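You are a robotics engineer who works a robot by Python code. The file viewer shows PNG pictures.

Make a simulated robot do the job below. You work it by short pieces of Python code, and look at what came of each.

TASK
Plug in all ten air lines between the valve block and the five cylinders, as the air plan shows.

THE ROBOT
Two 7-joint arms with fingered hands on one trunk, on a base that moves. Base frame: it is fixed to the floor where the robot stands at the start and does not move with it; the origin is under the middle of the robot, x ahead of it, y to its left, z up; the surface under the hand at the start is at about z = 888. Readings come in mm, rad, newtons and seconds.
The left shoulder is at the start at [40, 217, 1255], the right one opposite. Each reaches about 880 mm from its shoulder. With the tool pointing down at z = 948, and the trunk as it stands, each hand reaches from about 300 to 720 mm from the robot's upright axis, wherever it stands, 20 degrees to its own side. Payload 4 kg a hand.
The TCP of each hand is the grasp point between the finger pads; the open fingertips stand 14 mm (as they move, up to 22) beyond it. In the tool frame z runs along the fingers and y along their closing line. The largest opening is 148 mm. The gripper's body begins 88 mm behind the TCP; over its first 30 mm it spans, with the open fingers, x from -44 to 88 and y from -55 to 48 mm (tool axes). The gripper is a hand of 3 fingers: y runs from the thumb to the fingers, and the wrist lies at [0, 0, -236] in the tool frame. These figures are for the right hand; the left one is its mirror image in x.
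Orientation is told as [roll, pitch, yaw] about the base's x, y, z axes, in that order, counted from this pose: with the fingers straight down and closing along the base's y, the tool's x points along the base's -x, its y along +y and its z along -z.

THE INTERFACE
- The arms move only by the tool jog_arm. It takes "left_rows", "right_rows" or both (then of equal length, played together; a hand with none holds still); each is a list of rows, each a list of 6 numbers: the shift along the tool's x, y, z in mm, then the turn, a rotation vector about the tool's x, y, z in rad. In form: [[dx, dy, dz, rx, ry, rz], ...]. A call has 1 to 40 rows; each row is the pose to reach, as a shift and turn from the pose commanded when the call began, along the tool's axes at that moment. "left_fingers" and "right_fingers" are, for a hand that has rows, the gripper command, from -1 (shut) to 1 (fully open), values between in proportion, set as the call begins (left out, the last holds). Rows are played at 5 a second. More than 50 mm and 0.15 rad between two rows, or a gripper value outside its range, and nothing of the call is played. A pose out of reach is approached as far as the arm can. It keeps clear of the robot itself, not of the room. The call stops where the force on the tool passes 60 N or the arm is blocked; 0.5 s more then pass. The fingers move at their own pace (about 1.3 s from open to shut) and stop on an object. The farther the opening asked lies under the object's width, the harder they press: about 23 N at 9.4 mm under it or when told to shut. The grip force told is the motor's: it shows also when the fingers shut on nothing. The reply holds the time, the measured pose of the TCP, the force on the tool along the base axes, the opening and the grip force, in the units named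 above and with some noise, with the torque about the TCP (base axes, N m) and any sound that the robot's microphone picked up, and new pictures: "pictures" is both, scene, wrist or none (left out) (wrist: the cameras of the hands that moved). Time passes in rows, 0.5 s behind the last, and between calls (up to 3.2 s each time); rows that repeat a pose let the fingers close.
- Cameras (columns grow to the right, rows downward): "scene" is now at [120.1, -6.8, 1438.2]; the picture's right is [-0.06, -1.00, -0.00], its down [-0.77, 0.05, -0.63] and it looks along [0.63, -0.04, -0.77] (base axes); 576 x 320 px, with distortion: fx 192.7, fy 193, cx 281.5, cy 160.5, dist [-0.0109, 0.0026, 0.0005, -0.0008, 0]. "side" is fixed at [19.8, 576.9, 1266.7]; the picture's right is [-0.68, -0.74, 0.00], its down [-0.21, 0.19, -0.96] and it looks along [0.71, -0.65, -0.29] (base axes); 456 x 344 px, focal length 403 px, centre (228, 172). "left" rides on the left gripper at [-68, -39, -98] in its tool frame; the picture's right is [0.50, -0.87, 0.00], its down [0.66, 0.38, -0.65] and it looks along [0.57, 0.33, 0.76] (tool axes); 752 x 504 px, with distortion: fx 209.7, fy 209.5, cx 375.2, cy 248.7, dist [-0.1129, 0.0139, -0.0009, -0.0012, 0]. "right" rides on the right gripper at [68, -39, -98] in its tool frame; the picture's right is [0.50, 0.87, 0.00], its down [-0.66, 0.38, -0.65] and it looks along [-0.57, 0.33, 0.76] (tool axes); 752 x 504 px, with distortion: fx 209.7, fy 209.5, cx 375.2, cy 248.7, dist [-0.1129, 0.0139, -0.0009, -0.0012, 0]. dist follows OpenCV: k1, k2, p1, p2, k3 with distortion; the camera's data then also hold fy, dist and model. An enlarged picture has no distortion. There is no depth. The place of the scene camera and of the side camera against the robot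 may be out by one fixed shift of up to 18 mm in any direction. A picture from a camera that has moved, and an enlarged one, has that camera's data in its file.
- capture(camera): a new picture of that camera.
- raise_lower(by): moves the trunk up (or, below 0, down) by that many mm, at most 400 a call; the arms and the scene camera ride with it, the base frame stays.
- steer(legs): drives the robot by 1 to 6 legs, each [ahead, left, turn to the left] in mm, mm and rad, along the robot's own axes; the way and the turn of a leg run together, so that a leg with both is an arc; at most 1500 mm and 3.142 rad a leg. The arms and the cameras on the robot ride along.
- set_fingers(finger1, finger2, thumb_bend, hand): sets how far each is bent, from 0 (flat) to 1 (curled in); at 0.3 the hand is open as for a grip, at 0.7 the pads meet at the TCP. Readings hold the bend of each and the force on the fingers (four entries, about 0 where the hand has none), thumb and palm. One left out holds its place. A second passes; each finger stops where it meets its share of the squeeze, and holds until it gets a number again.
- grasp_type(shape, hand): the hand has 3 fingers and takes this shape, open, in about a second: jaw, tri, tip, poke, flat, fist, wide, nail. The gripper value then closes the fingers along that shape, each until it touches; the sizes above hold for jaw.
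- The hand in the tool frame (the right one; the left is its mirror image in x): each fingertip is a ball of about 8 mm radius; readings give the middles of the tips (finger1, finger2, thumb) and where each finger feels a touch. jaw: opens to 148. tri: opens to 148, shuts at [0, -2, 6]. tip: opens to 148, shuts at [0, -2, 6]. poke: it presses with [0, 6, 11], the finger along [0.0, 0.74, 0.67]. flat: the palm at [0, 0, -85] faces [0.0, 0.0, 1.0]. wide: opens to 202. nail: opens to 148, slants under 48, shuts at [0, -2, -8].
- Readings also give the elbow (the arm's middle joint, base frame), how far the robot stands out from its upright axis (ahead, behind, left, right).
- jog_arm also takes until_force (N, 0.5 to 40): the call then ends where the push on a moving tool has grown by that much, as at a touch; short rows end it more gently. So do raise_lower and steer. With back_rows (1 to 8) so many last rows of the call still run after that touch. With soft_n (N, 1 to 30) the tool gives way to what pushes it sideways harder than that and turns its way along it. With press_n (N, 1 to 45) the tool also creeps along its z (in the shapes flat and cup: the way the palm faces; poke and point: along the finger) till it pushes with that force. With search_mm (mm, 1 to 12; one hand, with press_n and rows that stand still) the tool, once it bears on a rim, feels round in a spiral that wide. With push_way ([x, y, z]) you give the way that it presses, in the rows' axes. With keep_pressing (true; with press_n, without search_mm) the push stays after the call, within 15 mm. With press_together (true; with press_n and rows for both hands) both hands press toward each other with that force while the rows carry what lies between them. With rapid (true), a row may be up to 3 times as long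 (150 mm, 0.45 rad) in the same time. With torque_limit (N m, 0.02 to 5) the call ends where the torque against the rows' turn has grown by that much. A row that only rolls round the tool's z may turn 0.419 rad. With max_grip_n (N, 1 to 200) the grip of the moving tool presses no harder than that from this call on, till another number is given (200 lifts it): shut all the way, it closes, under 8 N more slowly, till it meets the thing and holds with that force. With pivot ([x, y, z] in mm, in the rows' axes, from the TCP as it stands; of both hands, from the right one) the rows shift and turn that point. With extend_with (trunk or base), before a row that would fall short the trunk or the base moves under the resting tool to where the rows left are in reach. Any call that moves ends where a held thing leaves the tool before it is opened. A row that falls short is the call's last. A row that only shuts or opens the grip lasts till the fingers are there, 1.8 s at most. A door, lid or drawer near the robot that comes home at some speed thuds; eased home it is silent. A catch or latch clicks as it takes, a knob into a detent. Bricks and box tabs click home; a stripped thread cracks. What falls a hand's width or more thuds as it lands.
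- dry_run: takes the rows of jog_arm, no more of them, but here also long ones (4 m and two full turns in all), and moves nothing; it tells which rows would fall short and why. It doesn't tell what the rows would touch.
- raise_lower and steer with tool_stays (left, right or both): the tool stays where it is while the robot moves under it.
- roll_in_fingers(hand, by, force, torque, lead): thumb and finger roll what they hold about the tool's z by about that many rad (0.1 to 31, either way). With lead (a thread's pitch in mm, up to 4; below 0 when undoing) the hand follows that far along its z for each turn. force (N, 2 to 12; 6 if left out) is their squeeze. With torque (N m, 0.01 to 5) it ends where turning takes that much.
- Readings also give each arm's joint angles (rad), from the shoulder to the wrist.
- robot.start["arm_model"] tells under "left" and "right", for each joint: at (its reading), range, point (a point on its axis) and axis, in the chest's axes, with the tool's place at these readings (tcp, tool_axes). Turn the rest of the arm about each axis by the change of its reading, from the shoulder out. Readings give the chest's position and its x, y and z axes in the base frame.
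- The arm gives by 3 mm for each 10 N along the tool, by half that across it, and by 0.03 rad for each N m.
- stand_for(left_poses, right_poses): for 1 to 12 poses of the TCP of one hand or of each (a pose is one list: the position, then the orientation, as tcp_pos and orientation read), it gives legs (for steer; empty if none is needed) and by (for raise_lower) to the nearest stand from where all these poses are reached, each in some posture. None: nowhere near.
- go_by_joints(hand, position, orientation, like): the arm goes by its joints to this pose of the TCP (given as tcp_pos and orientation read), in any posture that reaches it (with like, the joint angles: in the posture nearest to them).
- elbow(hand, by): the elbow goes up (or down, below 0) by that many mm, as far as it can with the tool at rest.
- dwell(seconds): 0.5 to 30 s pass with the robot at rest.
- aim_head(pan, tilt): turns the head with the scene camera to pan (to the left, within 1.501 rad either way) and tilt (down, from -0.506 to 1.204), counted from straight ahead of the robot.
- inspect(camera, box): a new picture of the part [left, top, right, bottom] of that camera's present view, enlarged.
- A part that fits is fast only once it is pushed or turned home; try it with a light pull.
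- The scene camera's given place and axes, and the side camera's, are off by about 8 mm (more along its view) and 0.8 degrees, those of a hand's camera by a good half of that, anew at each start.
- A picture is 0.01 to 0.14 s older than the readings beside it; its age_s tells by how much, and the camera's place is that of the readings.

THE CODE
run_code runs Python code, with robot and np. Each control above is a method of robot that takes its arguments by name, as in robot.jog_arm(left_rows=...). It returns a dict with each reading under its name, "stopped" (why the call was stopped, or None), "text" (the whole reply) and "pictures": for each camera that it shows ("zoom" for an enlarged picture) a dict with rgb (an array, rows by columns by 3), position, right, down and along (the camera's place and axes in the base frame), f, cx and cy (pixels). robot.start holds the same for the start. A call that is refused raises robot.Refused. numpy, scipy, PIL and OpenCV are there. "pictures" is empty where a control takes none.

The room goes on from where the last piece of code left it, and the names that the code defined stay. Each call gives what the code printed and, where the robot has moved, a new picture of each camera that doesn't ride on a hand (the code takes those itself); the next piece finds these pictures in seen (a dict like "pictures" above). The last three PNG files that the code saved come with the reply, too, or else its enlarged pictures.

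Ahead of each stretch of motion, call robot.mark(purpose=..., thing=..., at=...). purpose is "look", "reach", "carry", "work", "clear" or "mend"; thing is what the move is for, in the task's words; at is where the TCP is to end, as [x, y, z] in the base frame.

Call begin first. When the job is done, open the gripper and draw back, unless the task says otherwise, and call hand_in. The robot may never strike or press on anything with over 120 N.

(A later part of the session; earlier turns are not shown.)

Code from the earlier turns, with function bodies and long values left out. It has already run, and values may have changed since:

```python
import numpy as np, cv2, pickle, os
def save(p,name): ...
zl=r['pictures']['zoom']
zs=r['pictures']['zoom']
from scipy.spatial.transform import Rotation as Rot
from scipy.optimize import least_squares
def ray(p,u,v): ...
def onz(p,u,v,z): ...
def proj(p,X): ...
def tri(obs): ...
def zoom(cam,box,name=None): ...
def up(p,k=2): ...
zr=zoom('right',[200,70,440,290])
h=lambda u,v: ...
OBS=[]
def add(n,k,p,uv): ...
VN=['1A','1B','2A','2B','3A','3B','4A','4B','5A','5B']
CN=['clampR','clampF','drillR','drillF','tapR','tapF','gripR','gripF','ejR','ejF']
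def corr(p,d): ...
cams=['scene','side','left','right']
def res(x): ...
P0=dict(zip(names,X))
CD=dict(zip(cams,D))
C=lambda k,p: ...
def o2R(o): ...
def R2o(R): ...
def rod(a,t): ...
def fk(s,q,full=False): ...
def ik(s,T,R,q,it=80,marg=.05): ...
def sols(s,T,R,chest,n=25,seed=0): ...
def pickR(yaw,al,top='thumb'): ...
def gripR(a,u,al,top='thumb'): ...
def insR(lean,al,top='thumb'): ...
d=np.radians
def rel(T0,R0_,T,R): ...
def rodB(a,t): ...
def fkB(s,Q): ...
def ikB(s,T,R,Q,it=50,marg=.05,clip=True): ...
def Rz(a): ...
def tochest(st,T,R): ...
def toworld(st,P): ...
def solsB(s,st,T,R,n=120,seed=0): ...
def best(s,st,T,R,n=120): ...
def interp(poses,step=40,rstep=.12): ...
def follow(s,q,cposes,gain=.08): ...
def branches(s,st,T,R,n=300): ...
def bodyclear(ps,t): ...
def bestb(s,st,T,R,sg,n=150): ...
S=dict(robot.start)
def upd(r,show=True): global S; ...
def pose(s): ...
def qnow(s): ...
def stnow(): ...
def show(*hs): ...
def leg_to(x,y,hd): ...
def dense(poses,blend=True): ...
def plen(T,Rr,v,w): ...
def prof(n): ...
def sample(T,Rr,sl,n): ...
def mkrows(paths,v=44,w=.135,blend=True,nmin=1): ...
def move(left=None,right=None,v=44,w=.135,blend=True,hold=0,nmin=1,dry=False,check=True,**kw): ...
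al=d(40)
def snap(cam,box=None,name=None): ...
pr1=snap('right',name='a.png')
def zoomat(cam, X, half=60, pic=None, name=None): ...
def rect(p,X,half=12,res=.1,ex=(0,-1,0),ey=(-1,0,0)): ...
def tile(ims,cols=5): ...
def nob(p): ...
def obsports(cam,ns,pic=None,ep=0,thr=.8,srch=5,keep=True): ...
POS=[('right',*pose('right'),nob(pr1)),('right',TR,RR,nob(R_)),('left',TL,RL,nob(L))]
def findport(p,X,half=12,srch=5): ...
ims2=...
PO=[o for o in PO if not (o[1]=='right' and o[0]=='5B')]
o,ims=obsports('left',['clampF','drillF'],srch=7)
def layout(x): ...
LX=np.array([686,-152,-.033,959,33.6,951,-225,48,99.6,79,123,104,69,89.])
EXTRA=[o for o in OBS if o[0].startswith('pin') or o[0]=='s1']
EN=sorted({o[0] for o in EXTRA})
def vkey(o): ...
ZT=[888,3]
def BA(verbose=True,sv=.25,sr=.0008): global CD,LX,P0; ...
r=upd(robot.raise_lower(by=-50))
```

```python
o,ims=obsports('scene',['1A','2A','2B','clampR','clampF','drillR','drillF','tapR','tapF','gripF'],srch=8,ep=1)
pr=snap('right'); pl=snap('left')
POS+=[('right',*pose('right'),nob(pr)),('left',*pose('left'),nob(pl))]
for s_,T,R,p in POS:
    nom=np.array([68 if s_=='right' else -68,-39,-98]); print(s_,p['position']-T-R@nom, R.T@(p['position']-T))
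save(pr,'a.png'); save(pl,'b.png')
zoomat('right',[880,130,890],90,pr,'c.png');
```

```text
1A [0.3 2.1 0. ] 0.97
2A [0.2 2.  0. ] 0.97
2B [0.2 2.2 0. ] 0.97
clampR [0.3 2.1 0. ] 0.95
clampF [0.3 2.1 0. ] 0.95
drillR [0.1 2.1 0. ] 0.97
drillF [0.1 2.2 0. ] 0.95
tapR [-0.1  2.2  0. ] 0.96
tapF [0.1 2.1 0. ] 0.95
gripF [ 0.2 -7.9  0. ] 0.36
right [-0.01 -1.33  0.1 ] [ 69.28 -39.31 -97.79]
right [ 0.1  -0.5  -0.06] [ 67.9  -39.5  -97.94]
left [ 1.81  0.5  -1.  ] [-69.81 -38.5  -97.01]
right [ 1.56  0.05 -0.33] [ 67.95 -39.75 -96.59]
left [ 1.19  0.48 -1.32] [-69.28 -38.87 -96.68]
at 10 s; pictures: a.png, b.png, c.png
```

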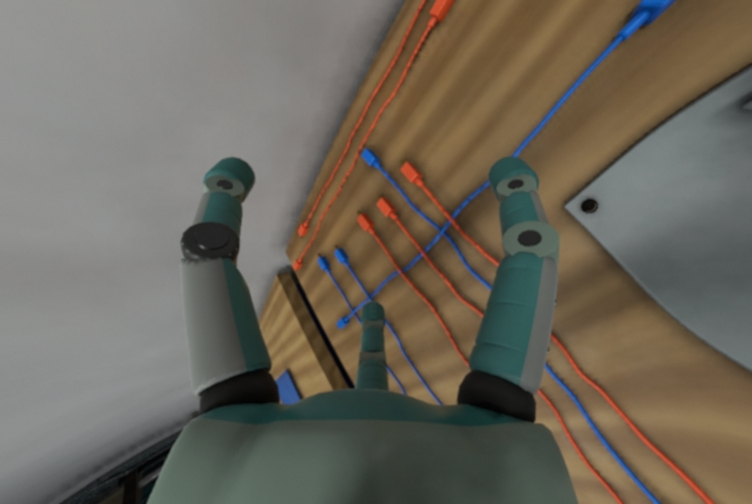

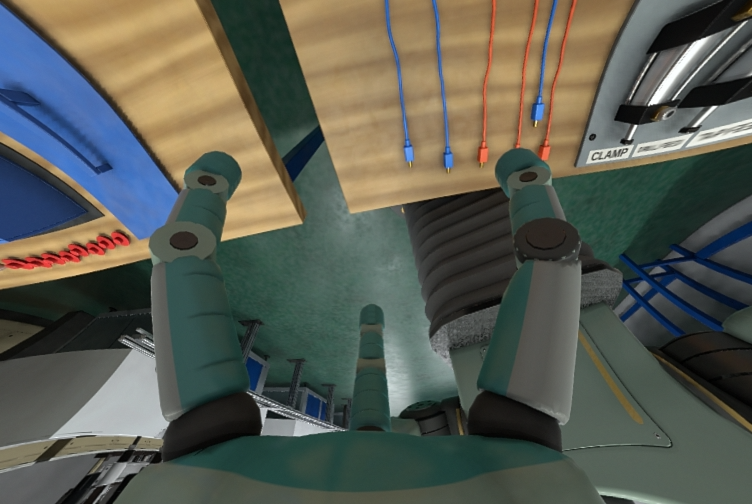

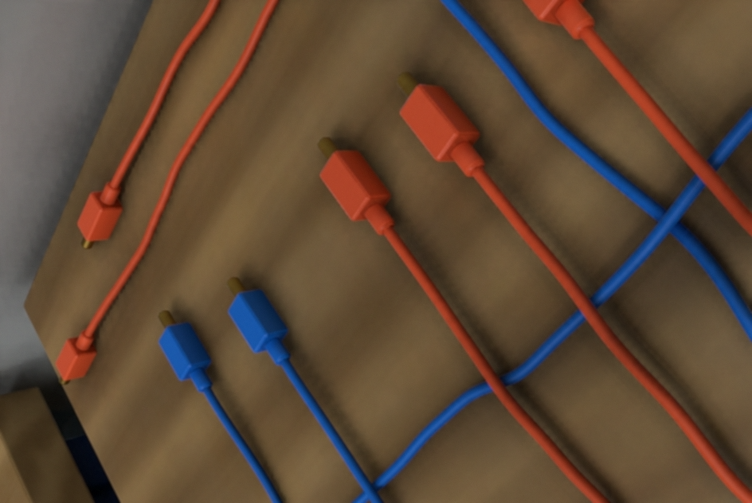

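```python
DIM=dict(L=24.,w=6.25,pin=11.,rp=2.75,sl=9.5,rs=3.0)
def parts(dim=DIM):
    L,w=dim['L'],dim['w']; e=1.0; pts=[]
    dirs=np.array([[1,0,0],[0,1,0],[0,0,1],[.707,.707,0],[.707,0,.707],[0,.707,.707],[.577,.577,.577]])
    for sx in (-1,1):
        for sy in (-1,1):
            for sz in (-1,1):
                pts+=list(np.array([-L/2,0,0])+np.array([sx,sy,sz])*(np.array([L/2-e,w-e,w-e])+e*dirs))
    th=np.linspace(0,2*np.pi,20,endpoint=False); ring=lambda s,r:np.c_[np.full(20,s),r*np.cos(th),r*np.sin(th)]
    return [np.array(pts),np.r_[ring(-L,dim['rs']),ring(-L-dim['sl']+.5,dim['rs']),ring(-L-dim['sl'],dim['rs']-.5)],np.r_[ring(0,dim['rp']),ring(dim['pin']-.8,dim['rp']),ring(dim['pin'],dim['rp']-.8)]]
PARTS=parts()
def hulls(p,T,R,PT=None):
    out=[]
    for P in (PT or PARTS):
        uv=proj(p,P@R.T+T); out.append(uv[cv2.convexHull(uv.astype(np.float32),returnPoints=False)[:,0]])
    return out
def sdist(H,pts):
    A=H;B=np.roll(H,-1,0);E=B-A;Ln=(E*E).sum(1)+1e-12
    D=pts[:,None]-A; t=np.clip((D*E).sum(2)/Ln,0,1); dd=np.linalg.norm(D-t[...,None]*E,axis=2).min(1)
    cr=E[:,0]*D[...,1]-E[:,1]*D[...,0]; ins=(cr>=-1e-6).all(1)|(cr<=1e-6).all(1)
    return np.where(ins,-dd,dd)
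def classes(rgb):
    a=cv2.GaussianBlur(rgb.astype(np.float32),(0,0),.8)+6; r,g,b=a[...,0],a[...,1],a[...,2]
    return dict(b=(b-g)/(b+g)-.14,o=(r-g)/(r+g)-.26,f=np.minimum((g-r)/(g+r)-.06,.12-(b-g)/(b+g)),br=np.minimum((g-b)/(g+b)-.16,np.minimum(.22-(r-g)/(r+g),(r-b)/(r+b)-.2)))
def edges(rgb,col):
    c=classes(rgb); m=(c[col]>0).astype(np.uint8); m=cv2.morphologyEx(m,cv2.MORPH_CLOSE,np.ones((5,5),np.uint8))
    cs,_=cv2.findContours(m,cv2.RETR_EXTERNAL,cv2.CHAIN_APPROX_NONE); cs=[x[:,0] for x in cs if len(x)>25]
    if not cs: return np.zeros((0,2)),np.zeros(0,bool),c
    pts=np.concatenate(cs); Hh,W=m.shape; pts=pts[(pts[:,0]>1)&(pts[:,1]>1)&(pts[:,0]<W-2)&(pts[:,1]<Hh-2)]
    f=cv2.dilate(cv2.morphologyEx(((c['f']>0)&(m==0)).astype(np.uint8),cv2.MORPH_OPEN,np.ones((4,4),np.uint8)),np.ones((11,11),np.uint8))
    return pts.astype(float),f[pts[:,1],pts[:,0]]>0,c
def draw(p,T,R,half=30,size=400,extra=()):
    c=proj(p,T+R@[-8,0,0])[0]; sc_=p['f']/((T-p['position'])@p['along']); k=size/(2*half*sc_)
    M=np.array([[k,0,size/2-k*c[0]],[0,k,size/2-k*c[1]]]); im=cv2.warpAffine(p['rgb'],M,(size,size),flags=cv2.INTER_CUBIC)
    for H in hulls(p,T,R): cv2.polylines(im,[np.round((H*k+M[:,2])*16).astype(np.int32)],True,(255,255,255),1,cv2.LINE_AA,4)
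    for X in extra:
        u=proj(p,X)*k+M[:,2]; cv2.polylines(im,[np.round(u*16).astype(np.int32)],True,(0,255,0),1,cv2.LINE_AA,4)
    return im
def plugres(p,pts,occ,T,R,PT=None):
    H=hulls(p,T,R,PT); sc_=p['f']/((T-p['position'])@p['along'])
    dd=(np.minimum(sdist(H[0],pts),sdist(H[1],pts))+.5)/sc_
    return np.where(occ,np.maximum(dd,0),dd)
def select(p,pts,occ,T,R,gate):
    H=hulls(p,T,R); sc_=p['f']/((T-p['position'])@p['along'])
    dd=np.minimum(sdist(H[0],pts),sdist(H[1],pts))/sc_
    e=proj(p,np.array([T+R@[-DIM['L']-DIM['sl']-k,0,0] for k in (1,3,6,10)])); far=np.linalg.norm(pts[:,None]-e,axis=2).min(1)/sc_>2.6
    k=(np.abs(dd)<gate)&far&(sdist(H[2],pts)/sc_>.6); k&=np.arange(len(pts))%max(1,int(k.sum()/250))==0
    return pts[k],occ[k]
def flat(x,y,yaw,z): return np.array([x,y,z]),Rz(yaw)
def coarse(p,col,x,y,yaw,z,rad=14):
    # look for the body in a top view laid on its mid-height plane
    c0=np.array([x,y,z+2])-12*np.array([np.cos(yaw),np.sin(yaw),0]); im,P=rect(p,c0,rad+16,.5); m=(classes(im)[col]>0).astype(np.uint8)
    dt=cv2.GaussianBlur(cv2.distanceTransform(m,cv2.DIST_L2,3),(0,0),6); dt[np.linalg.norm(P-c0,axis=2)>rad]=0
    i,j=np.unravel_index(dt.argmax(),dt.shape); return (P[i,j]+12*np.array([np.cos(yaw),np.sin(yaw),0]))[:2]
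def fitflat(pics,col,x,y,yaw,z,freez=False,rad=14):
    E=[(p,)+edges(p['rgb'],col)[:2] for p in pics]
    if rad: x,y=coarse(pics[0],col,x,y,yaw,z,rad)
    v=np.array([x,y,yaw,z],float)
    for gate in (6,3,1.5):
        Sx=[(p,)+select(p,pts,occ,*flat(*v),gate) for p,pts,occ in E]
        f=lambda u:np.concatenate([plugres(p,a,b,*flat(*u)) for p,a,b in Sx]+[[(u[3]-z)*(.02 if freez else 30)]])
        s=least_squares(f,v,loss='soft_l1',f_scale=.3,x_scale=[1,1,.05,1],diff_step=None); v=s.x
    return v,float(np.sqrt(np.mean(s.fun**2))),len(s.fun)
ZP=887.4
PL={'L1n':('b',446,273,np.pi),'L2n':('b',421,211,np.pi),'L3n':('o',418,153,np.pi),'L4n':('o',403,93,np.pi),'L5n':('b',470,66,np.pi),'L6n':('o',401,42,np.pi),
    'L1f':('b',935,252,0),'L2f':('b',912,201,0),'L3f':('o',910,121,0),'L4f':('o',895,72,0),'L5f':('b',958,48,0),'L6f':('o',893,25,0)}
ims=[];PV={}
for n,(col,x,y,yaw) in PL.items():
    if n in('L4n','L5n','L6n'): continue
    cam='left' if n[-1]=='n' else 'right'
    z=zoomat(cam,[x,y,ZP],62,pl if cam=='left' else pr); p=C(cam,z); v,e,k=fitflat([p],col,x,y,yaw,ZP,rad=20); print(n,cam,v,np.degrees(v[2]),e,k); ims.append(draw(p,*flat(*v),size=300)); PV[n]=v
    if n in('L1n','L2n','L3n','L1f','L2f'):
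        z=zoomat('scene',v[[0,1,3]],48); p2=C('scene',z); v2,e,k=fitflat([p2],col,*v); print('   scene',v2,e,k, 'both',fitflat([p,p2],col,*v,freez=True))
        if n[:2]=='L2': ims.append(draw(p2,*flat(*v2),size=300))
save(tile(ims,4),'a.png')
```

```text
L1n left [445.36 272.09   3.11 887.4 ] 177.93318459080126 0.3285330031229928 278
   scene [446.49 275.18   3.11 887.4 ] 0.2788312912587378 147 both (array([447.26, 272.81,   3.1 , 894.62]), 0.4571995491317078, 390)
L2n left [419.49 209.84   3.13 887.4 ] 179.23947712058327 0.3119368788110403 265
   scene [421.   212.95   3.13 887.4 ] 0.3126749758114438 163 both (array([421.59, 211.71,   3.12, 893.98]), 0.4763263493212388, 398)
L3n left [416.62 152.04   3.08 887.4 ] 176.42712140951957 0.4897560116361658 273
   scene [417.78 155.11   3.08 887.4 ] 0.38672073831983134 163 both (array([418.82, 154.54,   3.08, 893.24]), 0.4750662473024928, 417)
L1f right [946.63 254.27  -0.04 887.4 ] -2.30606809449776 0.29281561648489113 216
   scene [944.91 256.63  -0.02 887.4 ] 0.37397305944601383 79 both (array([948.2 , 257.  ,  -0.03, 885.41]), 0.3548288170635303, 297)
L2f right [921.14 202.5   -0.01 887.4 ] -0.37402101021927797 0.28182209155941895 239
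   scene [919.37 204.74   0.   887.4 ] 0.3196330577005988 83 both (array([922.74, 204.98,  -0.01, 885.1 ]), 0.3230913845770995, 322)
L3f right [916.89 120.2   -0.04 887.4 ] -2.3445859096832775 0.426131305878077 272
L4f right [902.25  78.53  -0.04 887.4 ] -2.5723755502119077 0.4169699398805184 291
L5f right [969.09  46.48  -0.04 887.4 ] -2.2569689400151303 0.3026675281878762 256
L6f right [900.6   22.82  -0.09 887.4 ] -5.2785157281946775 0.39260169193293 306
at 10 s; pictures: a.png
```

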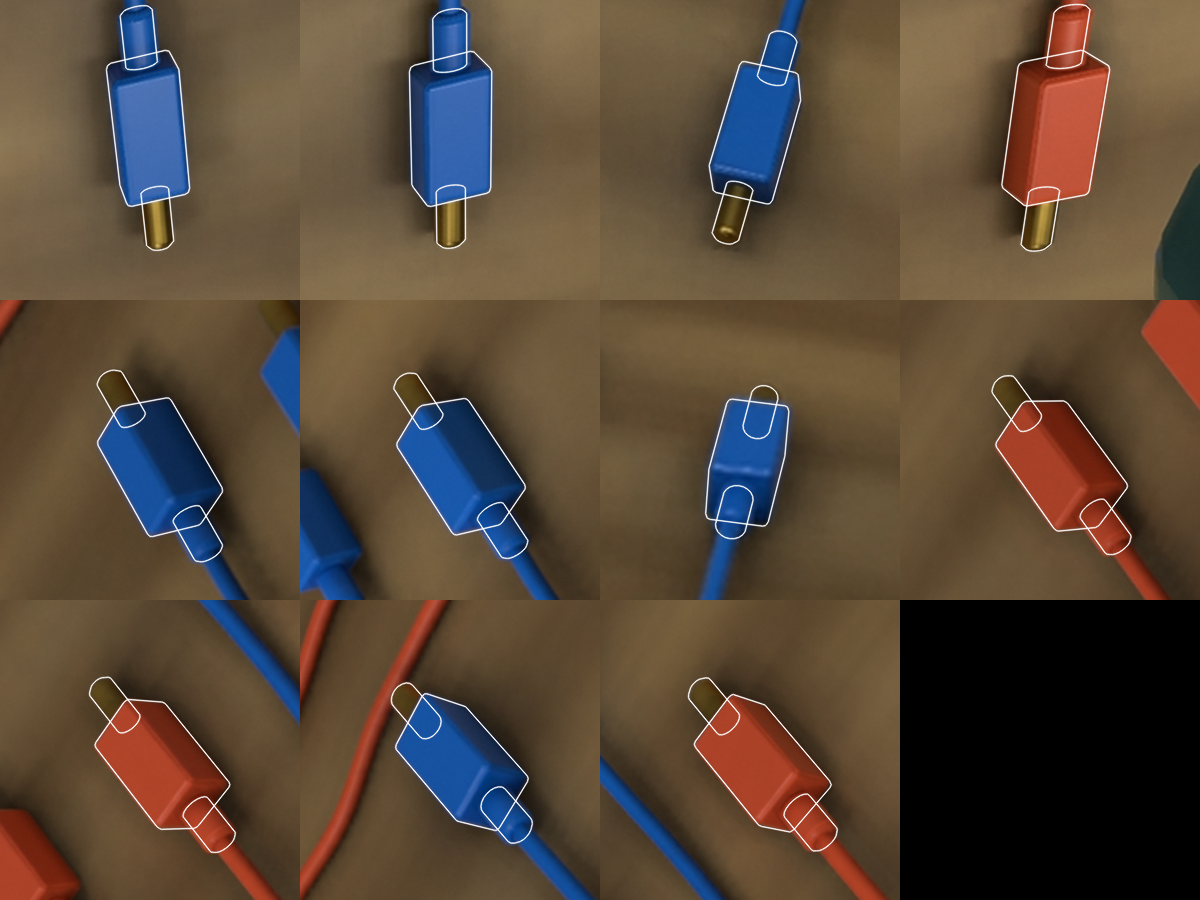

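```python
NOM={'right':np.array([68.,-39,-98]),'left':np.array([-68.,-39,-98])}
for s_,T,R,p in POS: print(s_, (R.T@np.c_[p['right'],p['down'],p['along']]).round(4).tolist())
TOP={'left':'p','right':'thumb'}
def graspT(v,al,hand,s=-16.5,hz=2.6,r=16.5,tz=7.,top=None):
    # TCP pose for the two pinching tips at s along the plug, hz above its axis
    a=np.array([np.cos(v[2]),np.sin(v[2]),0]); Rn=pickR(v[2],al,'thumb')
    return np.array([v[0],v[1],v[3]+hz])+s*a-Rn@[0,r/2,tz],pickR(v[2],al,top or TOP[hand])
vn=np.array([420.3,211,np.pi,888.])
T,R=graspT(vn,al,'left'); print(T)
robot.mark(purpose='reach',thing='near plug of the first blue line',at=[float(x) for x in T])
r=move(left=[(T+[0,0,45],R)],left_fingers=-.5); show('left')
pl=snap('left',name='a.png'); POS.append(('left',*pose('left'),nob(pl)))
zoomat('left',T+[0,0,20],100,pl,'b.png'); zoomat('side',T+[30,0,45],60,None,'c.png');
```

```text
right [[0.4992, -0.6556, -0.5665], [0.8664, 0.3773, 0.327], [-0.0006, -0.6542, 0.7564]]
right [[0.4995, -0.6542, -0.5679], [0.8663, 0.3773, 0.3272], [0.0002, -0.6554, 0.7553]]
left [[0.498, 0.6583, 0.5645], [-0.8672, 0.3766, 0.3258], [0.0019, -0.6517, 0.7584]]
right [[0.499, -0.6561, -0.566], [0.8665, 0.377, 0.327], [-0.0011, -0.6537, 0.7568]]
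left [[0.4997, 0.6561, 0.5654], [-0.8662, 0.3786, 0.3263], [0.0, -0.6528, 0.7576]]
[436.86 211.   901.42]
left T [436.8 211.3 945.9] F [0.0, -0.7, 0.0] tq [0.0, 0.02, 0.0] w 37.3 gf 0.1 q [ 1.4   0.05 -1.64  1.27 -1.99  2.52  1.09]
   tips [[-22.9, 12.5, 5.3], [23.0, 12.7, 6.4], [0.4, -26.3, 6.0]] ff [0.0, 0.0, 0.0, 0.1, 0.0, 0.0] bend [0.6, 0.6, 0.6] []
t 15.0 base [98.1, 109.0, 0.284] 1201.0
at 15 s; pictures: scene, side, a.png, b.png, c.png
```

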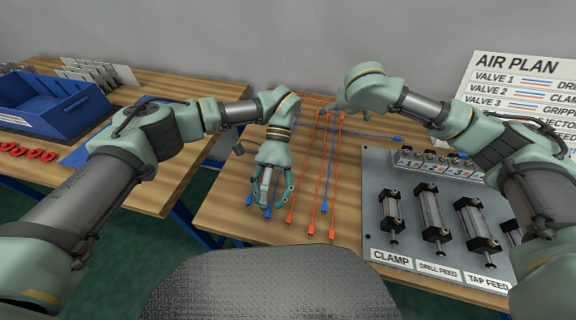

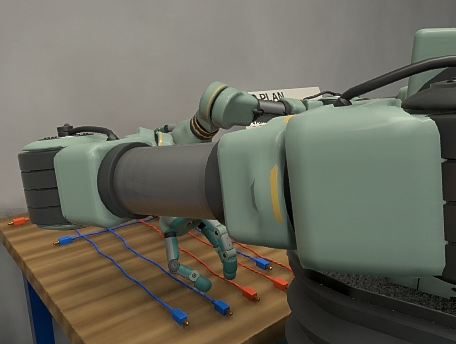

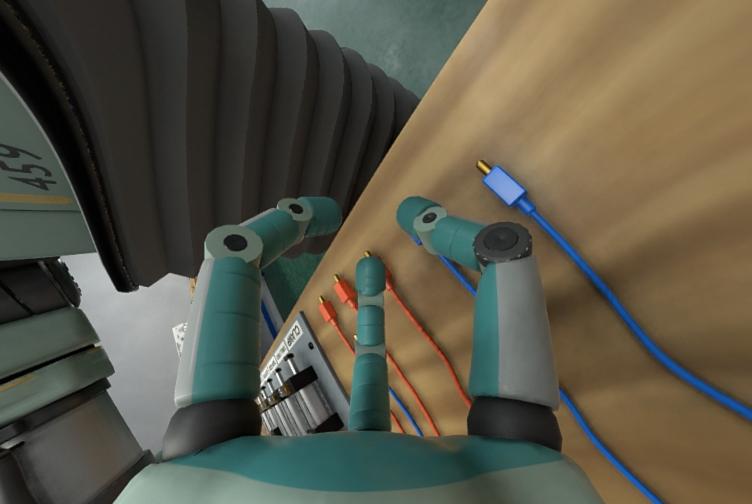

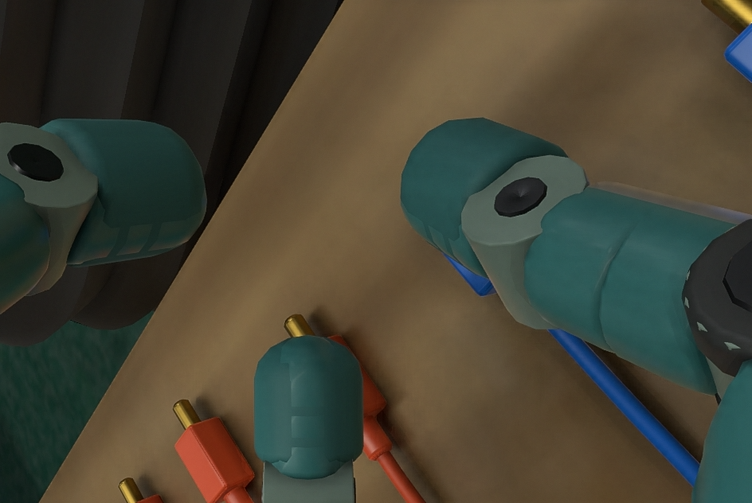

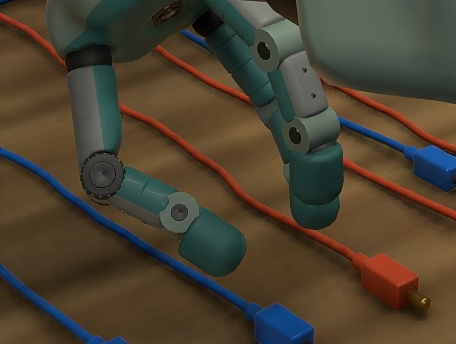

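```python
def camR(s):
    sg=1 if s=='right' else -1
    al_=np.array([-68.*sg,39.26,98-7.2]); 
    return MR[s]
MR={}
for s_ in ('left','right'):
    MR[s_]=Rot.from_matrix([R.T@np.c_[p['right'],p['down'],p['along']] for k,T,R,p in POS if k==s_]).mean().as_matrix()
MRr=Rot.from_matrix([MR['right'],np.diag([-1,1,1])@MR['left']@np.diag([-1,1,1])]).mean().as_matrix()
MR={'right':MRr,'left':np.diag([-1,1,1])@MRr@np.diag([-1,1,1])}; print(MRr.round(4).tolist())
NOM={'right':np.array([68.1,-39.3,-97.6]),'left':np.array([-68.1,-39.3,-97.6])}
def tcpfrom(s,p):
    R=Rot.from_matrix(np.c_[p['right'],p['down'],p['along']]@MR[s].T).as_matrix(); return np.array(p['position'])-R@NOM[s],R
PB={}  # plug views: name -> list of (cam, zoom picture)
def addplug(n,cam,z,v):
    PB.setdefault(n,[]).append((cam,z))
    c=np.array([v[0],v[1],v[3]])-12*np.array([np.cos(v[2]),np.sin(v[2]),0]); uv=proj(C(cam,z),c)[0]
    EXTRA.append((n,cam,nob(z),uv[0],uv[1])); P0.setdefault(n,c)
pl2=pl
ims=[]
for n in ('L1n','L3n','L4n','L6n'):
    col,x,y,yaw=PL[n]
    if n in PV: x,y,yaw,_=PV[n]
    for cam in ('left','scene','side'):
        if cam=='left' and n=='L3n': continue
        if cam=='side' and n in('L4n','L6n'): continue
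        z=zoomat(cam,[x+12,y,ZP],{'left':62,'scene':48,'side':38}[cam]); p=C(cam,z); v,e,k=fitflat([p],col,x,y,yaw,ZP); print(n,cam,v,e,k); ims.append(draw(p,*flat(*v),size=300))
        if e<.55: addplug(n,cam,z,v)
save(tile(ims,4),'a.png')
z=zoom('left',[290,170,470,290]); p=C('left',z); T,R=tcpfrom('left',z); im=up(z)
for t in S['left_fingertips']:
    X=T+R@t; u=proj(p,X)[0]*2+.5; cv2.circle(im,tuple(int(x) for x in u),int(16*p['f']/((X-p['position'])@p['along'])),(255,255,0),1)
save(im,'b.png'); zt1=z; tips1=S['left_fingertips']; print(T,pose('left')[0])
```

```text
[[0.4991, -0.6562, -0.5659], [0.8665, 0.3774, 0.3266], [-0.0007, -0.6534, 0.757]]
L1n left [451.26 274.73   3.11 887.4 ] 0.3688716291999218 311
L1n scene [446.34 275.08   3.11 887.4 ] 0.27948304244700395 150
L1n side [445.39 273.3    3.1  887.4 ] 0.18791764787488835 232
L3n scene [417.73 155.16   3.07 887.4 ] 0.3932707387894755 166
L3n side [416.8  153.24   3.09 887.4 ] 0.43993130198631275 233
L4n left [407.85  98.14   3.12 887.4 ] 0.3982374901202201 377
L4n scene [402.04  94.61   3.12 887.4 ] 0.4129017079851442 177
L6n left [406.17  48.23   3.11 887.4 ] 0.319593027380205 329
L6n scene [400.48  43.75   3.11 887.4 ] 0.3977339344079626 180
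[438.31 211.33 945.26] [436.8 211.3 945.9]
at 15 s; pictures: a.png, b.png
```

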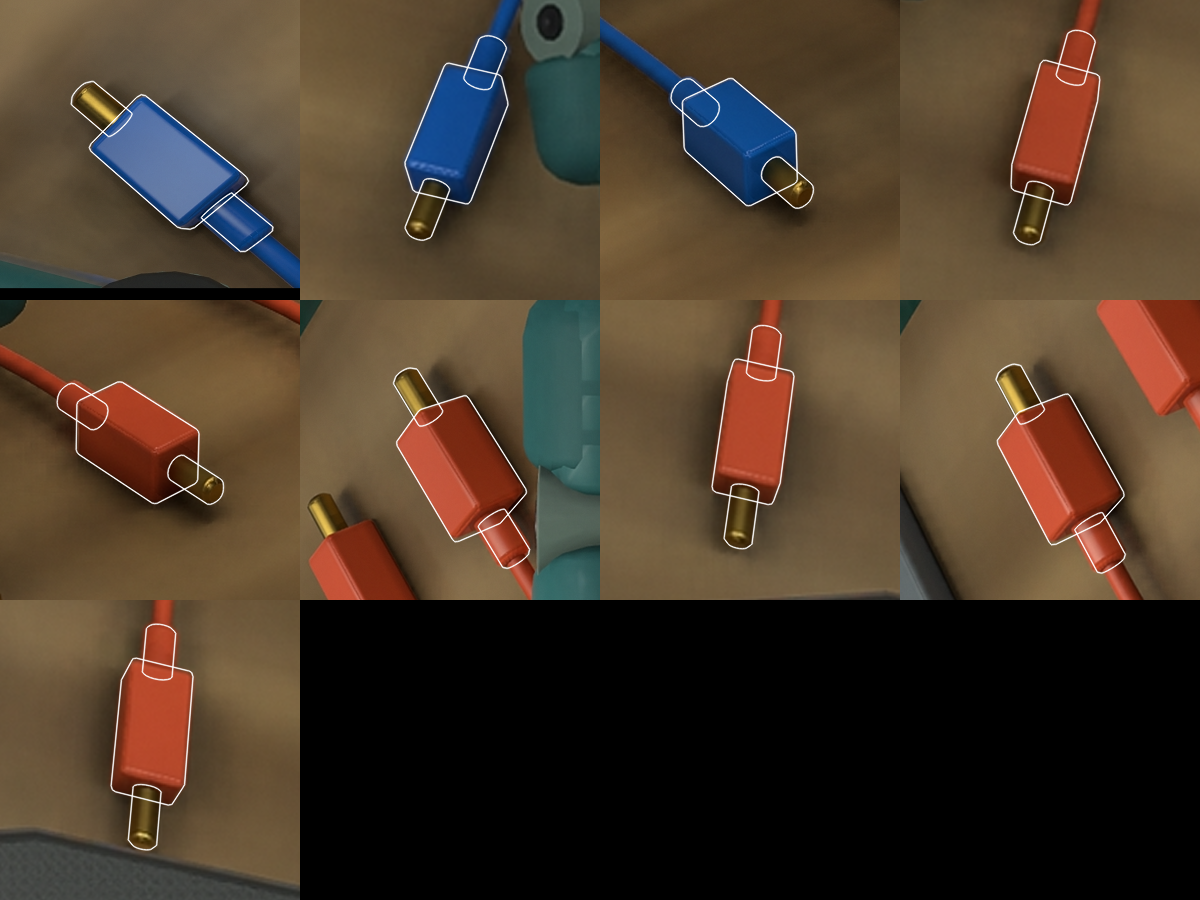

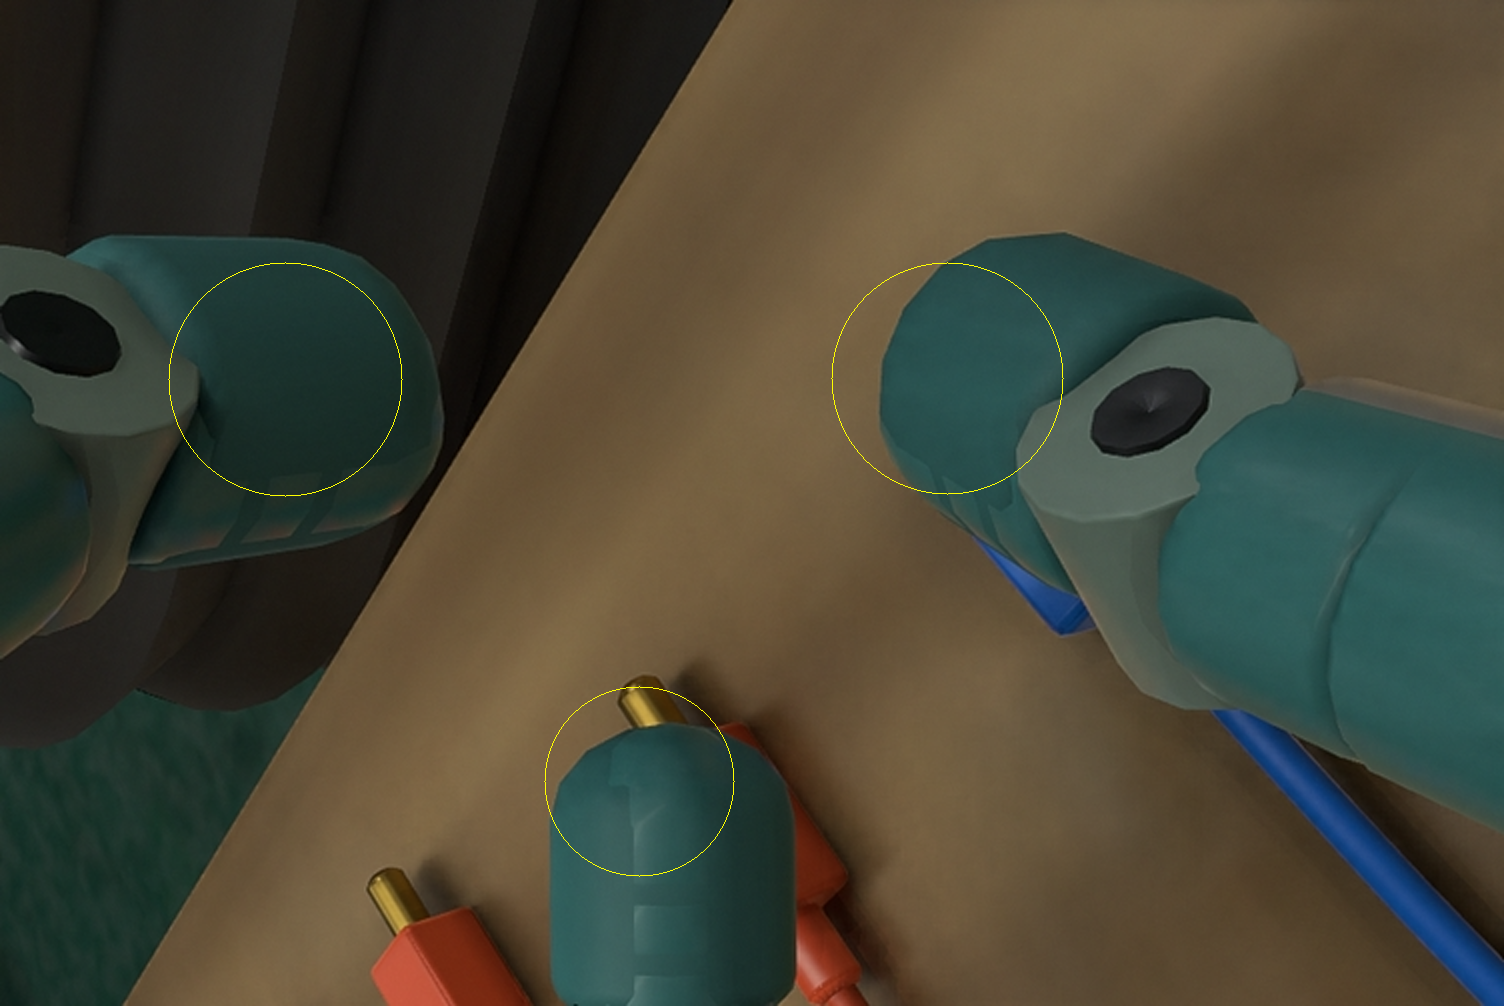

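```python
TO=[]  # tool-frame observations: cam, camdata, X_tool, u, v, su, sv
for t,uv,sg in zip(tips1,[(326,415),(673,819),(995,410)],[(5,8),(3,5),(5,8)]): TO.append(('left',nob(zt1),np.array(t),*h(*uv),*sg))
# earlier view of the left camera (before the slant)
EXTRA=[o for o in EXTRA if not o[0].startswith('pin') and o[0]!='s1']
for n,cam,pic in (('L1n','left',zl),('L2n','left',zl),('L3n','left',zl),('L4n','left',zl),('L5n','left',zl),('L6n','left',zl),('L2n','side',zs),('L4n','side',zs),('L5n','side',zs),('L6n','side',zs)):
    col,x,y,yaw=PL[n]; v,e,k=fitflat([C(cam,pic)],col,x,y,yaw,ZP,rad=8); print(n,cam,v,round(e,2)); 
    if e<.6: addplug(n,cam,pic,v)
for n in ('L1f','L2f','L3f','L4f','L5f','L6f'):
    col=PL[n][0]
    for cam in ('right','scene'):
        z=zoomat(cam,PV[n][[0,1,3]]-[12,0,0],{'right':62,'scene':48}[cam]); v,e,k=fitflat([C(cam,z)],col,*PV[n],rad=8); print(n,cam,v,round(e,2),k)
        if e<.5 and k>70: addplug(n,cam,z,v)
def BA(verbose=True,sv=.25,sr=.0008):
    global LX,CD,P0,ZP
    EN=sorted({o[0] for o in EXTRA}); AL=[o[:5] for o in PO]+list(EXTRA); nP=len(PO)
    views=sorted({vkey(o) for o in AL}); VI=np.array([views.index(vkey(o)) for o in AL]); vc=np.array([cams.index(k[0]) for k in views])
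    vp=np.zeros((len(views),3)); vR=np.zeros((len(views),3,3))
    for o,i in zip(AL,VI): vp[i]=o[2]['position']; vR[i]=np.c_[o[2]['right'],o[2]['down'],o[2]['along']]
    XY=np.array([[(o[3]-o[2]['cx'])/o[2]['f'],(o[4]-o[2]['cy'])/o[2]['f']] for o in AL]); W=np.array([min(o[2]['f'],1300) for o in AL])/(1+(XY**2).sum(1)*.5)/np.r_[np.full(nP,.5),np.full(len(EXTRA),1.)]
    allN=VN+CN+EN; NI=np.array([allN.index(o[0]) for o in AL]); ne=len(EN)
    def res(x):
        D=x[:24].reshape(4,6); P=layout(x[24:38]); X=x[39:39+3*ne].reshape(-1,3); V=x[39+3*ne:].reshape(-1,6)
        dd=D[vc]+V; pos=vp+(vR@dd[:,:3,None])[...,0]; Rm=vR@Rot.from_rotvec(dd[:,3:]).as_matrix()
        XA=np.r_[np.array([P[n] for n in VN+CN]),X][NI]; c=((XA-pos[VI])[:,None]@Rm[VI])[:,0]
        r=[((c[:,:2]/c[:,2:]-XY)*W[:,None]).ravel(),(D/np.array([[11]*3+[.01]*3]*2+[[3]*3+[.006]*3]*2)).ravel(),(X[:,2]-x[38])/.3,[(x[38]-ZT[0]-6.4)/ZT[1],(x[28]-34)/.02,(x[32]-100)/.05],(V/[sv,sv,sv,sr,sr,sr]).ravel()]
        for cam,p,t,u,v,su,sv_ in TO:
            T,R=tcpfrom(cam,p); r.append((proj(corr(p,D[cams.index(cam)]),T+R@t)[0]-[u,v])/[su,sv_])
        return np.concatenate(r)
    x0=np.r_[np.array([CD[k] for k in cams]).ravel(),LX,ZP,np.array([P0[n] for n in EN]).ravel(),np.zeros(6*len(views))]
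    s=least_squares(res,x0,loss='soft_l1',f_scale=2,x_scale='jac',max_nfev=30); D=s.x[:24].reshape(4,6); LX=s.x[24:38]; ZP=s.x[38]; CD=dict(zip(cams,D)); P0.update(layout(LX)); P0.update(dict(zip(EN,s.x[39:39+3*ne].reshape(-1,3))))
    sd_=np.sqrt(np.diag(np.linalg.inv(s.jac.T@s.jac)))
    print('rms %.2f max %.1f ZP %.2f+-%.2f'%(np.sqrt(np.mean(s.fun**2)),np.abs(s.fun).max(),ZP,sd_[38]))
    if verbose:
        print(np.c_[D[:,:3],np.degrees(D[:,3:]),sd_[:24].reshape(4,6)[:,:3],np.degrees(sd_[:24].reshape(4,6)[:,3:])]); print(LX,np.degrees(LX[2]),sd_[24:28])
        V=s.x[39+3*ne:].reshape(-1,6)
        if verbose>1:
            for k,v in zip(views,V): print(k[0],np.array(k[1:]),v[:3],np.degrees(v[3:]))
            print('tool',s.fun[len(s.fun)-2*len(TO):])
            for n in EN: print(n,P0[n])
    return s
s=BA(2)
```

```text
L1n left [446.12 273.51   3.11 887.4 ] 0.41
L2n left [420.53 211.26   3.12 887.4 ] 0.36
L3n left [417.67 153.12   3.09 887.4 ] 0.42
L4n left [402.1   92.87   3.12 887.4 ] 0.43
L5n left [469.43  65.46   3.11 887.4 ] 0.45
L6n left [400.65  42.02   3.1  887.4 ] 0.51
L2n side [420.04 211.17   3.11 887.4 ] 0.29
L4n side [401.54  92.83   3.13 887.4 ] 0.52
L5n side [469.12  64.85   3.11 887.4 ] 0.35
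L6n side [400.26  41.98   3.12 887.4 ] 0.45
L1f right [946.35 254.59  -0.03 887.4 ] 0.29 216
L1f scene [970.63 278.27  -0.04 887.4 ] 0.0 1
L2f right [920.98 202.61  -0.   887.4 ] 0.28 238
L2f scene [911.58 204.29   0.1  887.4 ] 0.65 37
L3f right [917.03 120.39  -0.04 887.4 ] 0.44 273
L3f scene [914.8  123.74   0.01 887.4 ] 0.49 66
L4f right [902.47  78.52  -0.04 887.4 ] 0.43 293
L4f scene [900.48  81.21   0.   887.4 ] 0.56 87
L5f right [969.75  46.62  -0.04 887.4 ] 0.33 256
L5f scene [960.03  48.27  -0.08 887.4 ] 0.54 32
L6f right [901.1   22.68  -0.09 887.4 ] 0.4 305
L6f scene [899.66  25.08  -0.06 887.4 ] 0.44 86
rms 0.40 max 3.1 ZP 885.16+-0.67
[[ 7.86  1.55 14.99  0.21 -0.02 -0.05  0.82  1.08  0.86  0.09  0.09  0.08]
 [-3.11  0.49 12.7   0.28  0.12 -0.16  1.41  1.44  1.42  0.09  0.11  0.08]
 [ 2.9  -1.69  6.4  -0.24  0.31  0.69  0.49  0.58  0.68  0.11  0.11  0.13]
 [ 2.04 -1.76 -0.65  0.16 -0.14  0.04  0.69  0.53  0.87  0.08  0.08  0.09]]
[ 686.34 -154.66   -0.04  950.72   34.01  942.45 -228.04   46.95   99.99   80.13  125.12  105.27   70.12   90.1 ] -2.083289602474666 [0.63 0.54 0.   0.64]
left [ 488.   279.7 1037.8] [ 0.01 -0.02  0.01] [ 0.  0. -0.]
left [ 511.4   61.1 1289.6] [-0.   -0.01 -0.01] [ 0. -0.  0.]
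left [ 511.6   61.1 1289.3] [0.08 0.04 0.02] [-0.01  0.01  0.01]
right [ 300.  -302.9 1327.6] [ 0.06  0.02 -0.13] [-0.01  0.01 -0.  ]
right [ 593.7 -314.2 1156.8] [-0.06 -0.06  0.12] [ 0.01 -0.01  0.  ]
right [ 756.5  -30.7 1106.8] [0.02 0.03 0.01] [-0.  0.  0.]
scene [ 121.4   -6.7 1436.2] [-0.25 -0.03  0.05] [ 0.01 -0.06  0.02]
scene [ 216.8  135.9 1386.7] [ 0.21  0.02 -0.02] [-0.01  0.04 -0.01]
scene [ 217.9  135.2 1385.5] [ 0.04  0.01 -0.03] [ 0.    0.02 -0.01]
side [  19.8  576.9 1266.7] [-0.    0.    0.01] [ 0.  0. -0.]
tool [-0.22  0.14 -0.07 -0.64 -0.36  0.29]
L1f [935.59 257.05 885.16]
L1n [459.   274.08 885.13]
L2f [910.22 204.56 885.16]
L2n [433.35 212.11 885.17]
L3f [906.36 122.68 885.16]
L3n [430.48 153.72 885.12]
L4f [891.83  80.79 885.16]
L4n [415.    93.79 885.14]
L5f [959.2   48.91 885.16]
L5n [482.29  66.21 885.21]
L6f [890.54  25.46 885.12]
L6n [413.46  42.76 885.19]
at 15 s; pictures: 180_zoom.png, 182_zoom.png, 184_zoom.png
```

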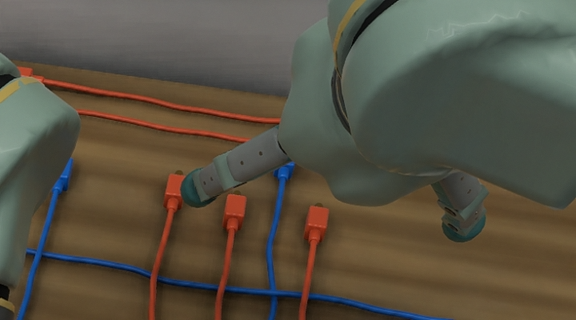

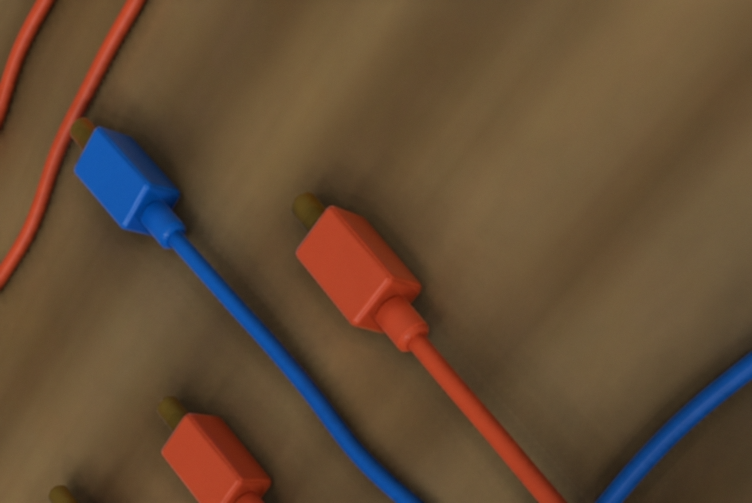

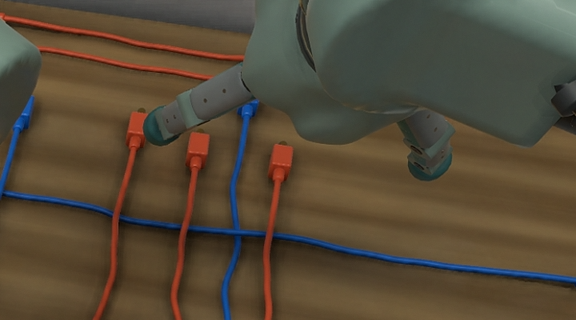

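```python
_cp={}
def pose(s):
    k=(S['clock'],s)
    if k not in _cp: _cp[k]=tcpfrom(s,robot.capture(camera=s)['pictures'][s])
    return _cp[k]
def tips(s):
    T,R=pose(s); return np.array(S[s+'_fingertips'])@R.T+T
def gv(r): return float(2*(2*(r-8))/148-1)
def overlay_tips(s,p,im=None,k=1):
    im=p['rgb'].copy() if im is None else im
    for X in tips(s):
        u=proj(p,X)[0]*k+(k-1)/2; cv2.circle(im,tuple(int(round(x)) for x in u),int(8*k*p['f']/((X-p['position'])@p['along'])),(255,255,0),1)
    return im
vn=np.array([421.35,212.4,3.12,ZP])
T,R=graspT(vn,al,'left',tz=6.); print(T)
r=move(left=[(T+[0,0,11],R)],left_fingers=gv(21.5),v=25); show('left'); print(pose('left')[0],tips('left'))
z=zoom('left',[310,175,450,269]); p=C('left',z); v,e,k=fitflat([p],'b',*vn,rad=0); print(v,e,k)
save(np.hstack([draw(p,*flat(*v),size=503),overlay_tips('left',p)]),'a.png')
z=zoomat('scene',T,48); z2=zoomat('side',T,38); save(np.hstack([overlay_tips('left',C('scene',z)),overlay_tips('left',C('side',z2))[:320]]),'b.png')
```

```text
[437.14 212.06 897.94]
left T [435.1 213.3 910.7] F [-0.6, 0.1, 0.3] tq [0.04, 0.0, -0.01] w 25.1 gf 0.2 q [ 1.35  0.04 -1.69  1.22 -2.01  2.48  1.06]
   tips [[-18.5, 11.3, 5.8], [17.4, 10.7, 6.1], [-0.1, -20.5, 6.3]] ff [0.0, 0.0, 0.1, 0.0, 0.1, 0.0] bend [0.63, 0.63, 0.63] []
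t 15.9 base [98.1, 109.0, 0.284] 1201.1
[436.34 212.46 910.09] [[417.99 212.22 923.  ]
 [437.52 194.54 898.61]
 [438.4  230.31 898.37]]
[420.64 210.39   3.12 885.17] 0.33568475970081996 426
at 16 s; pictures: scene, side, a.png, b.png
```

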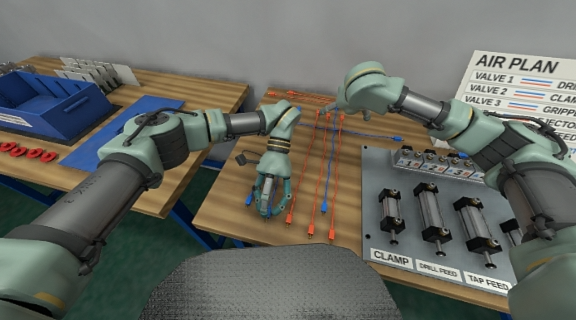

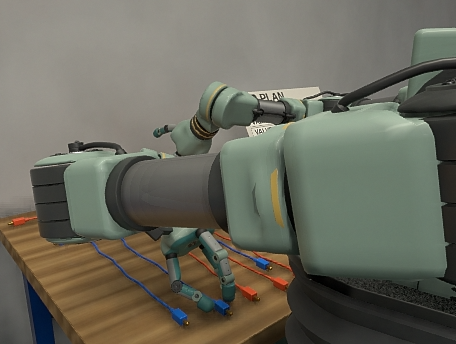

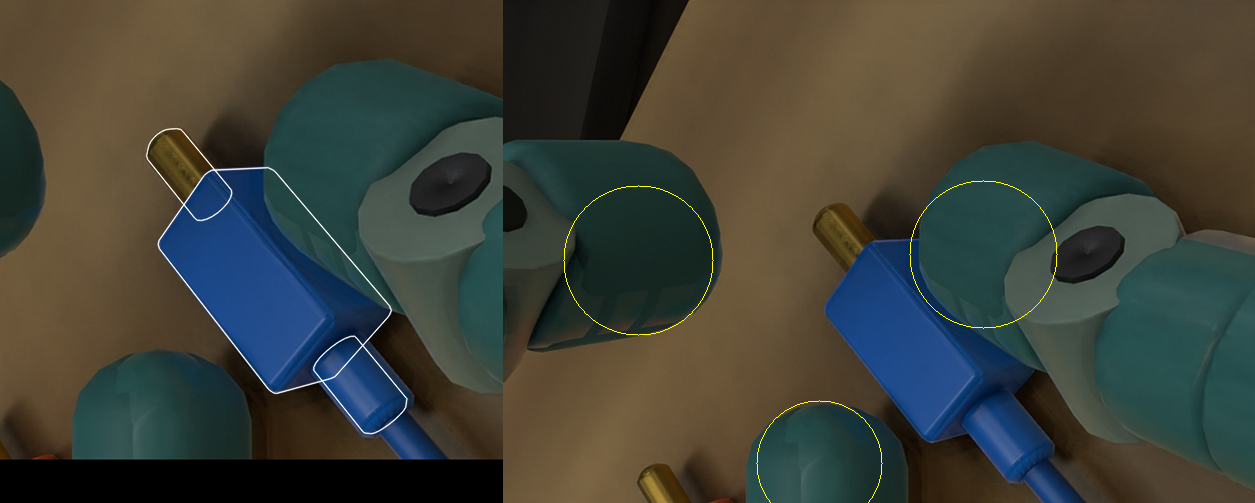

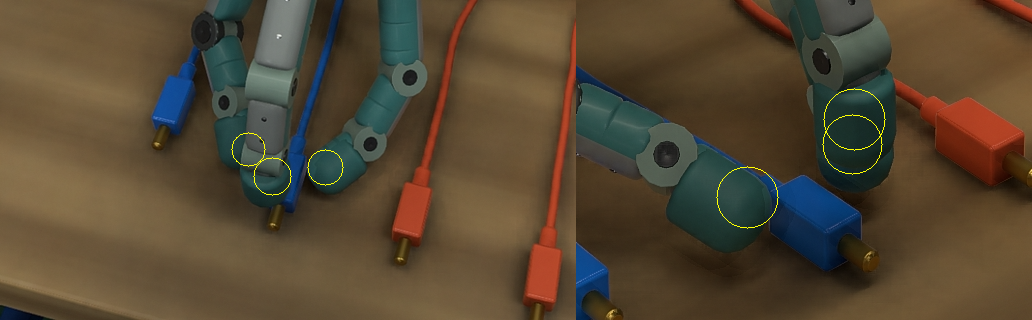

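```python
print(tcpfrom('left',snap('left'))[0],tcpfrom('left',z if False else zoom('left',[310,175,450,269]))[0])
z=zoom('left',[310,175,450,269]); v,e,k=fitflat([C('left',z)],'b',*vn,rad=0); addplug('L2n','left',z,v)
TO=[t[:6]+(1000,) for t in TO]
for n in ('L1n','L4n','L5n','L6n'):
    c=P0[n]; zz_=zoomat('left',c,62); v,e,k=fitflat([C('left',zz_)],PL[n][0],c[0]-12,c[1],3.11,ZP,rad=0); print(n,v,e,k)
    if e<.5 and k>150: addplug(n,'left',zz_,v)
s=BA(2)
z2=zoomat('side',T,38); save(up(overlay_tips('left',C('side',z2))),'a.png')
```

```text
[436.34 212.46 910.09] [436.34 212.46 910.09]
L1n [446.78 273.5    3.11 885.17] 0.468439461345118 268
L4n [402.36  91.56   3.1  885.17] 0.4869150392585713 422
L5n [470.21  63.08   3.05 885.17] 0.30926685430107836 388
L6n [400.85  40.1    3.08 885.17] 0.4493214018619664 367
rms 0.43 max 2.9 ZP 885.84+-0.66
[[ 7.89  1.21 14.75  0.2   0.   -0.04  0.82  1.1   0.85  0.09  0.09  0.08]
 [-3.19 -0.23 13.23  0.27  0.14 -0.15  1.42  1.45  1.41  0.09  0.11  0.08]
 [ 3.08 -1.69  6.41 -0.23  0.3   0.73  0.49  0.68  0.65  0.11  0.11  0.13]
 [ 1.98 -1.7  -1.15  0.17 -0.15  0.05  0.69  0.53  0.85  0.08  0.08  0.09]]
[ 686.14 -154.9    -0.04  951.17   34.    942.93 -227.98   46.96   99.99   80.1   125.08  105.23   70.1    90.08] -2.100784547855341 [0.61 0.54 0.   0.64]
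left [ 487.4  278.9 1003.3] [ 0.42 -0.29  0.03] [ 0.03  0.04 -0.01]
left [ 488.   279.7 1037.8] [-0.32  0.19  0.02] [-0.03 -0.04  0.  ]
left [ 511.4   61.1 1289.6] [-0.    0.02 -0.01] [-0. -0.  0.]
left [ 511.6   61.1 1289.3] [ 0.11  0.05 -0.02] [-0.    0.02  0.02]
right [ 300.  -302.9 1327.6] [ 0.06  0.05 -0.11] [-0.01  0.01 -0.  ]
right [ 593.7 -314.2 1156.8] [-0.06 -0.09  0.1 ] [ 0.02 -0.02  0.  ]
right [ 756.5  -30.7 1106.8] [0.02 0.02 0.01] [-0.  0.  0.]
scene [ 121.4   -6.7 1436.2] [-0.27 -0.02  0.04] [ 0.01 -0.07  0.02]
scene [ 216.8  135.9 1386.7] [ 0.21  0.03 -0.02] [-0.02  0.04 -0.01]
scene [ 217.9  135.2 1385.5] [ 0.05 -0.01 -0.01] [ 0.01  0.02 -0.01]
side [  19.8  576.9 1266.7] [-0.   -0.    0.01] [ 0.  0. -0.]
tool [-0.47  0.   -0.36 -0.   -0.6   0.  ]
L1f [935.26 256.47 885.84]
L1n [459.14 273.69 885.77]
L2f [909.91 204.04 885.84]
L2n [433.32 211.48 885.91]
L3f [906.02 122.25 885.84]
L3n [430.52 153.44 885.79]
L4f [891.5   80.41 885.84]
L4n [415.07  93.65 885.73]
L5f [958.78  48.56 885.84]
L5n [482.18  65.74 886.07]
L6f [890.2   25.14 885.8 ]
L6n [413.51  42.64 885.77]
at 16 s; pictures: a.png
```

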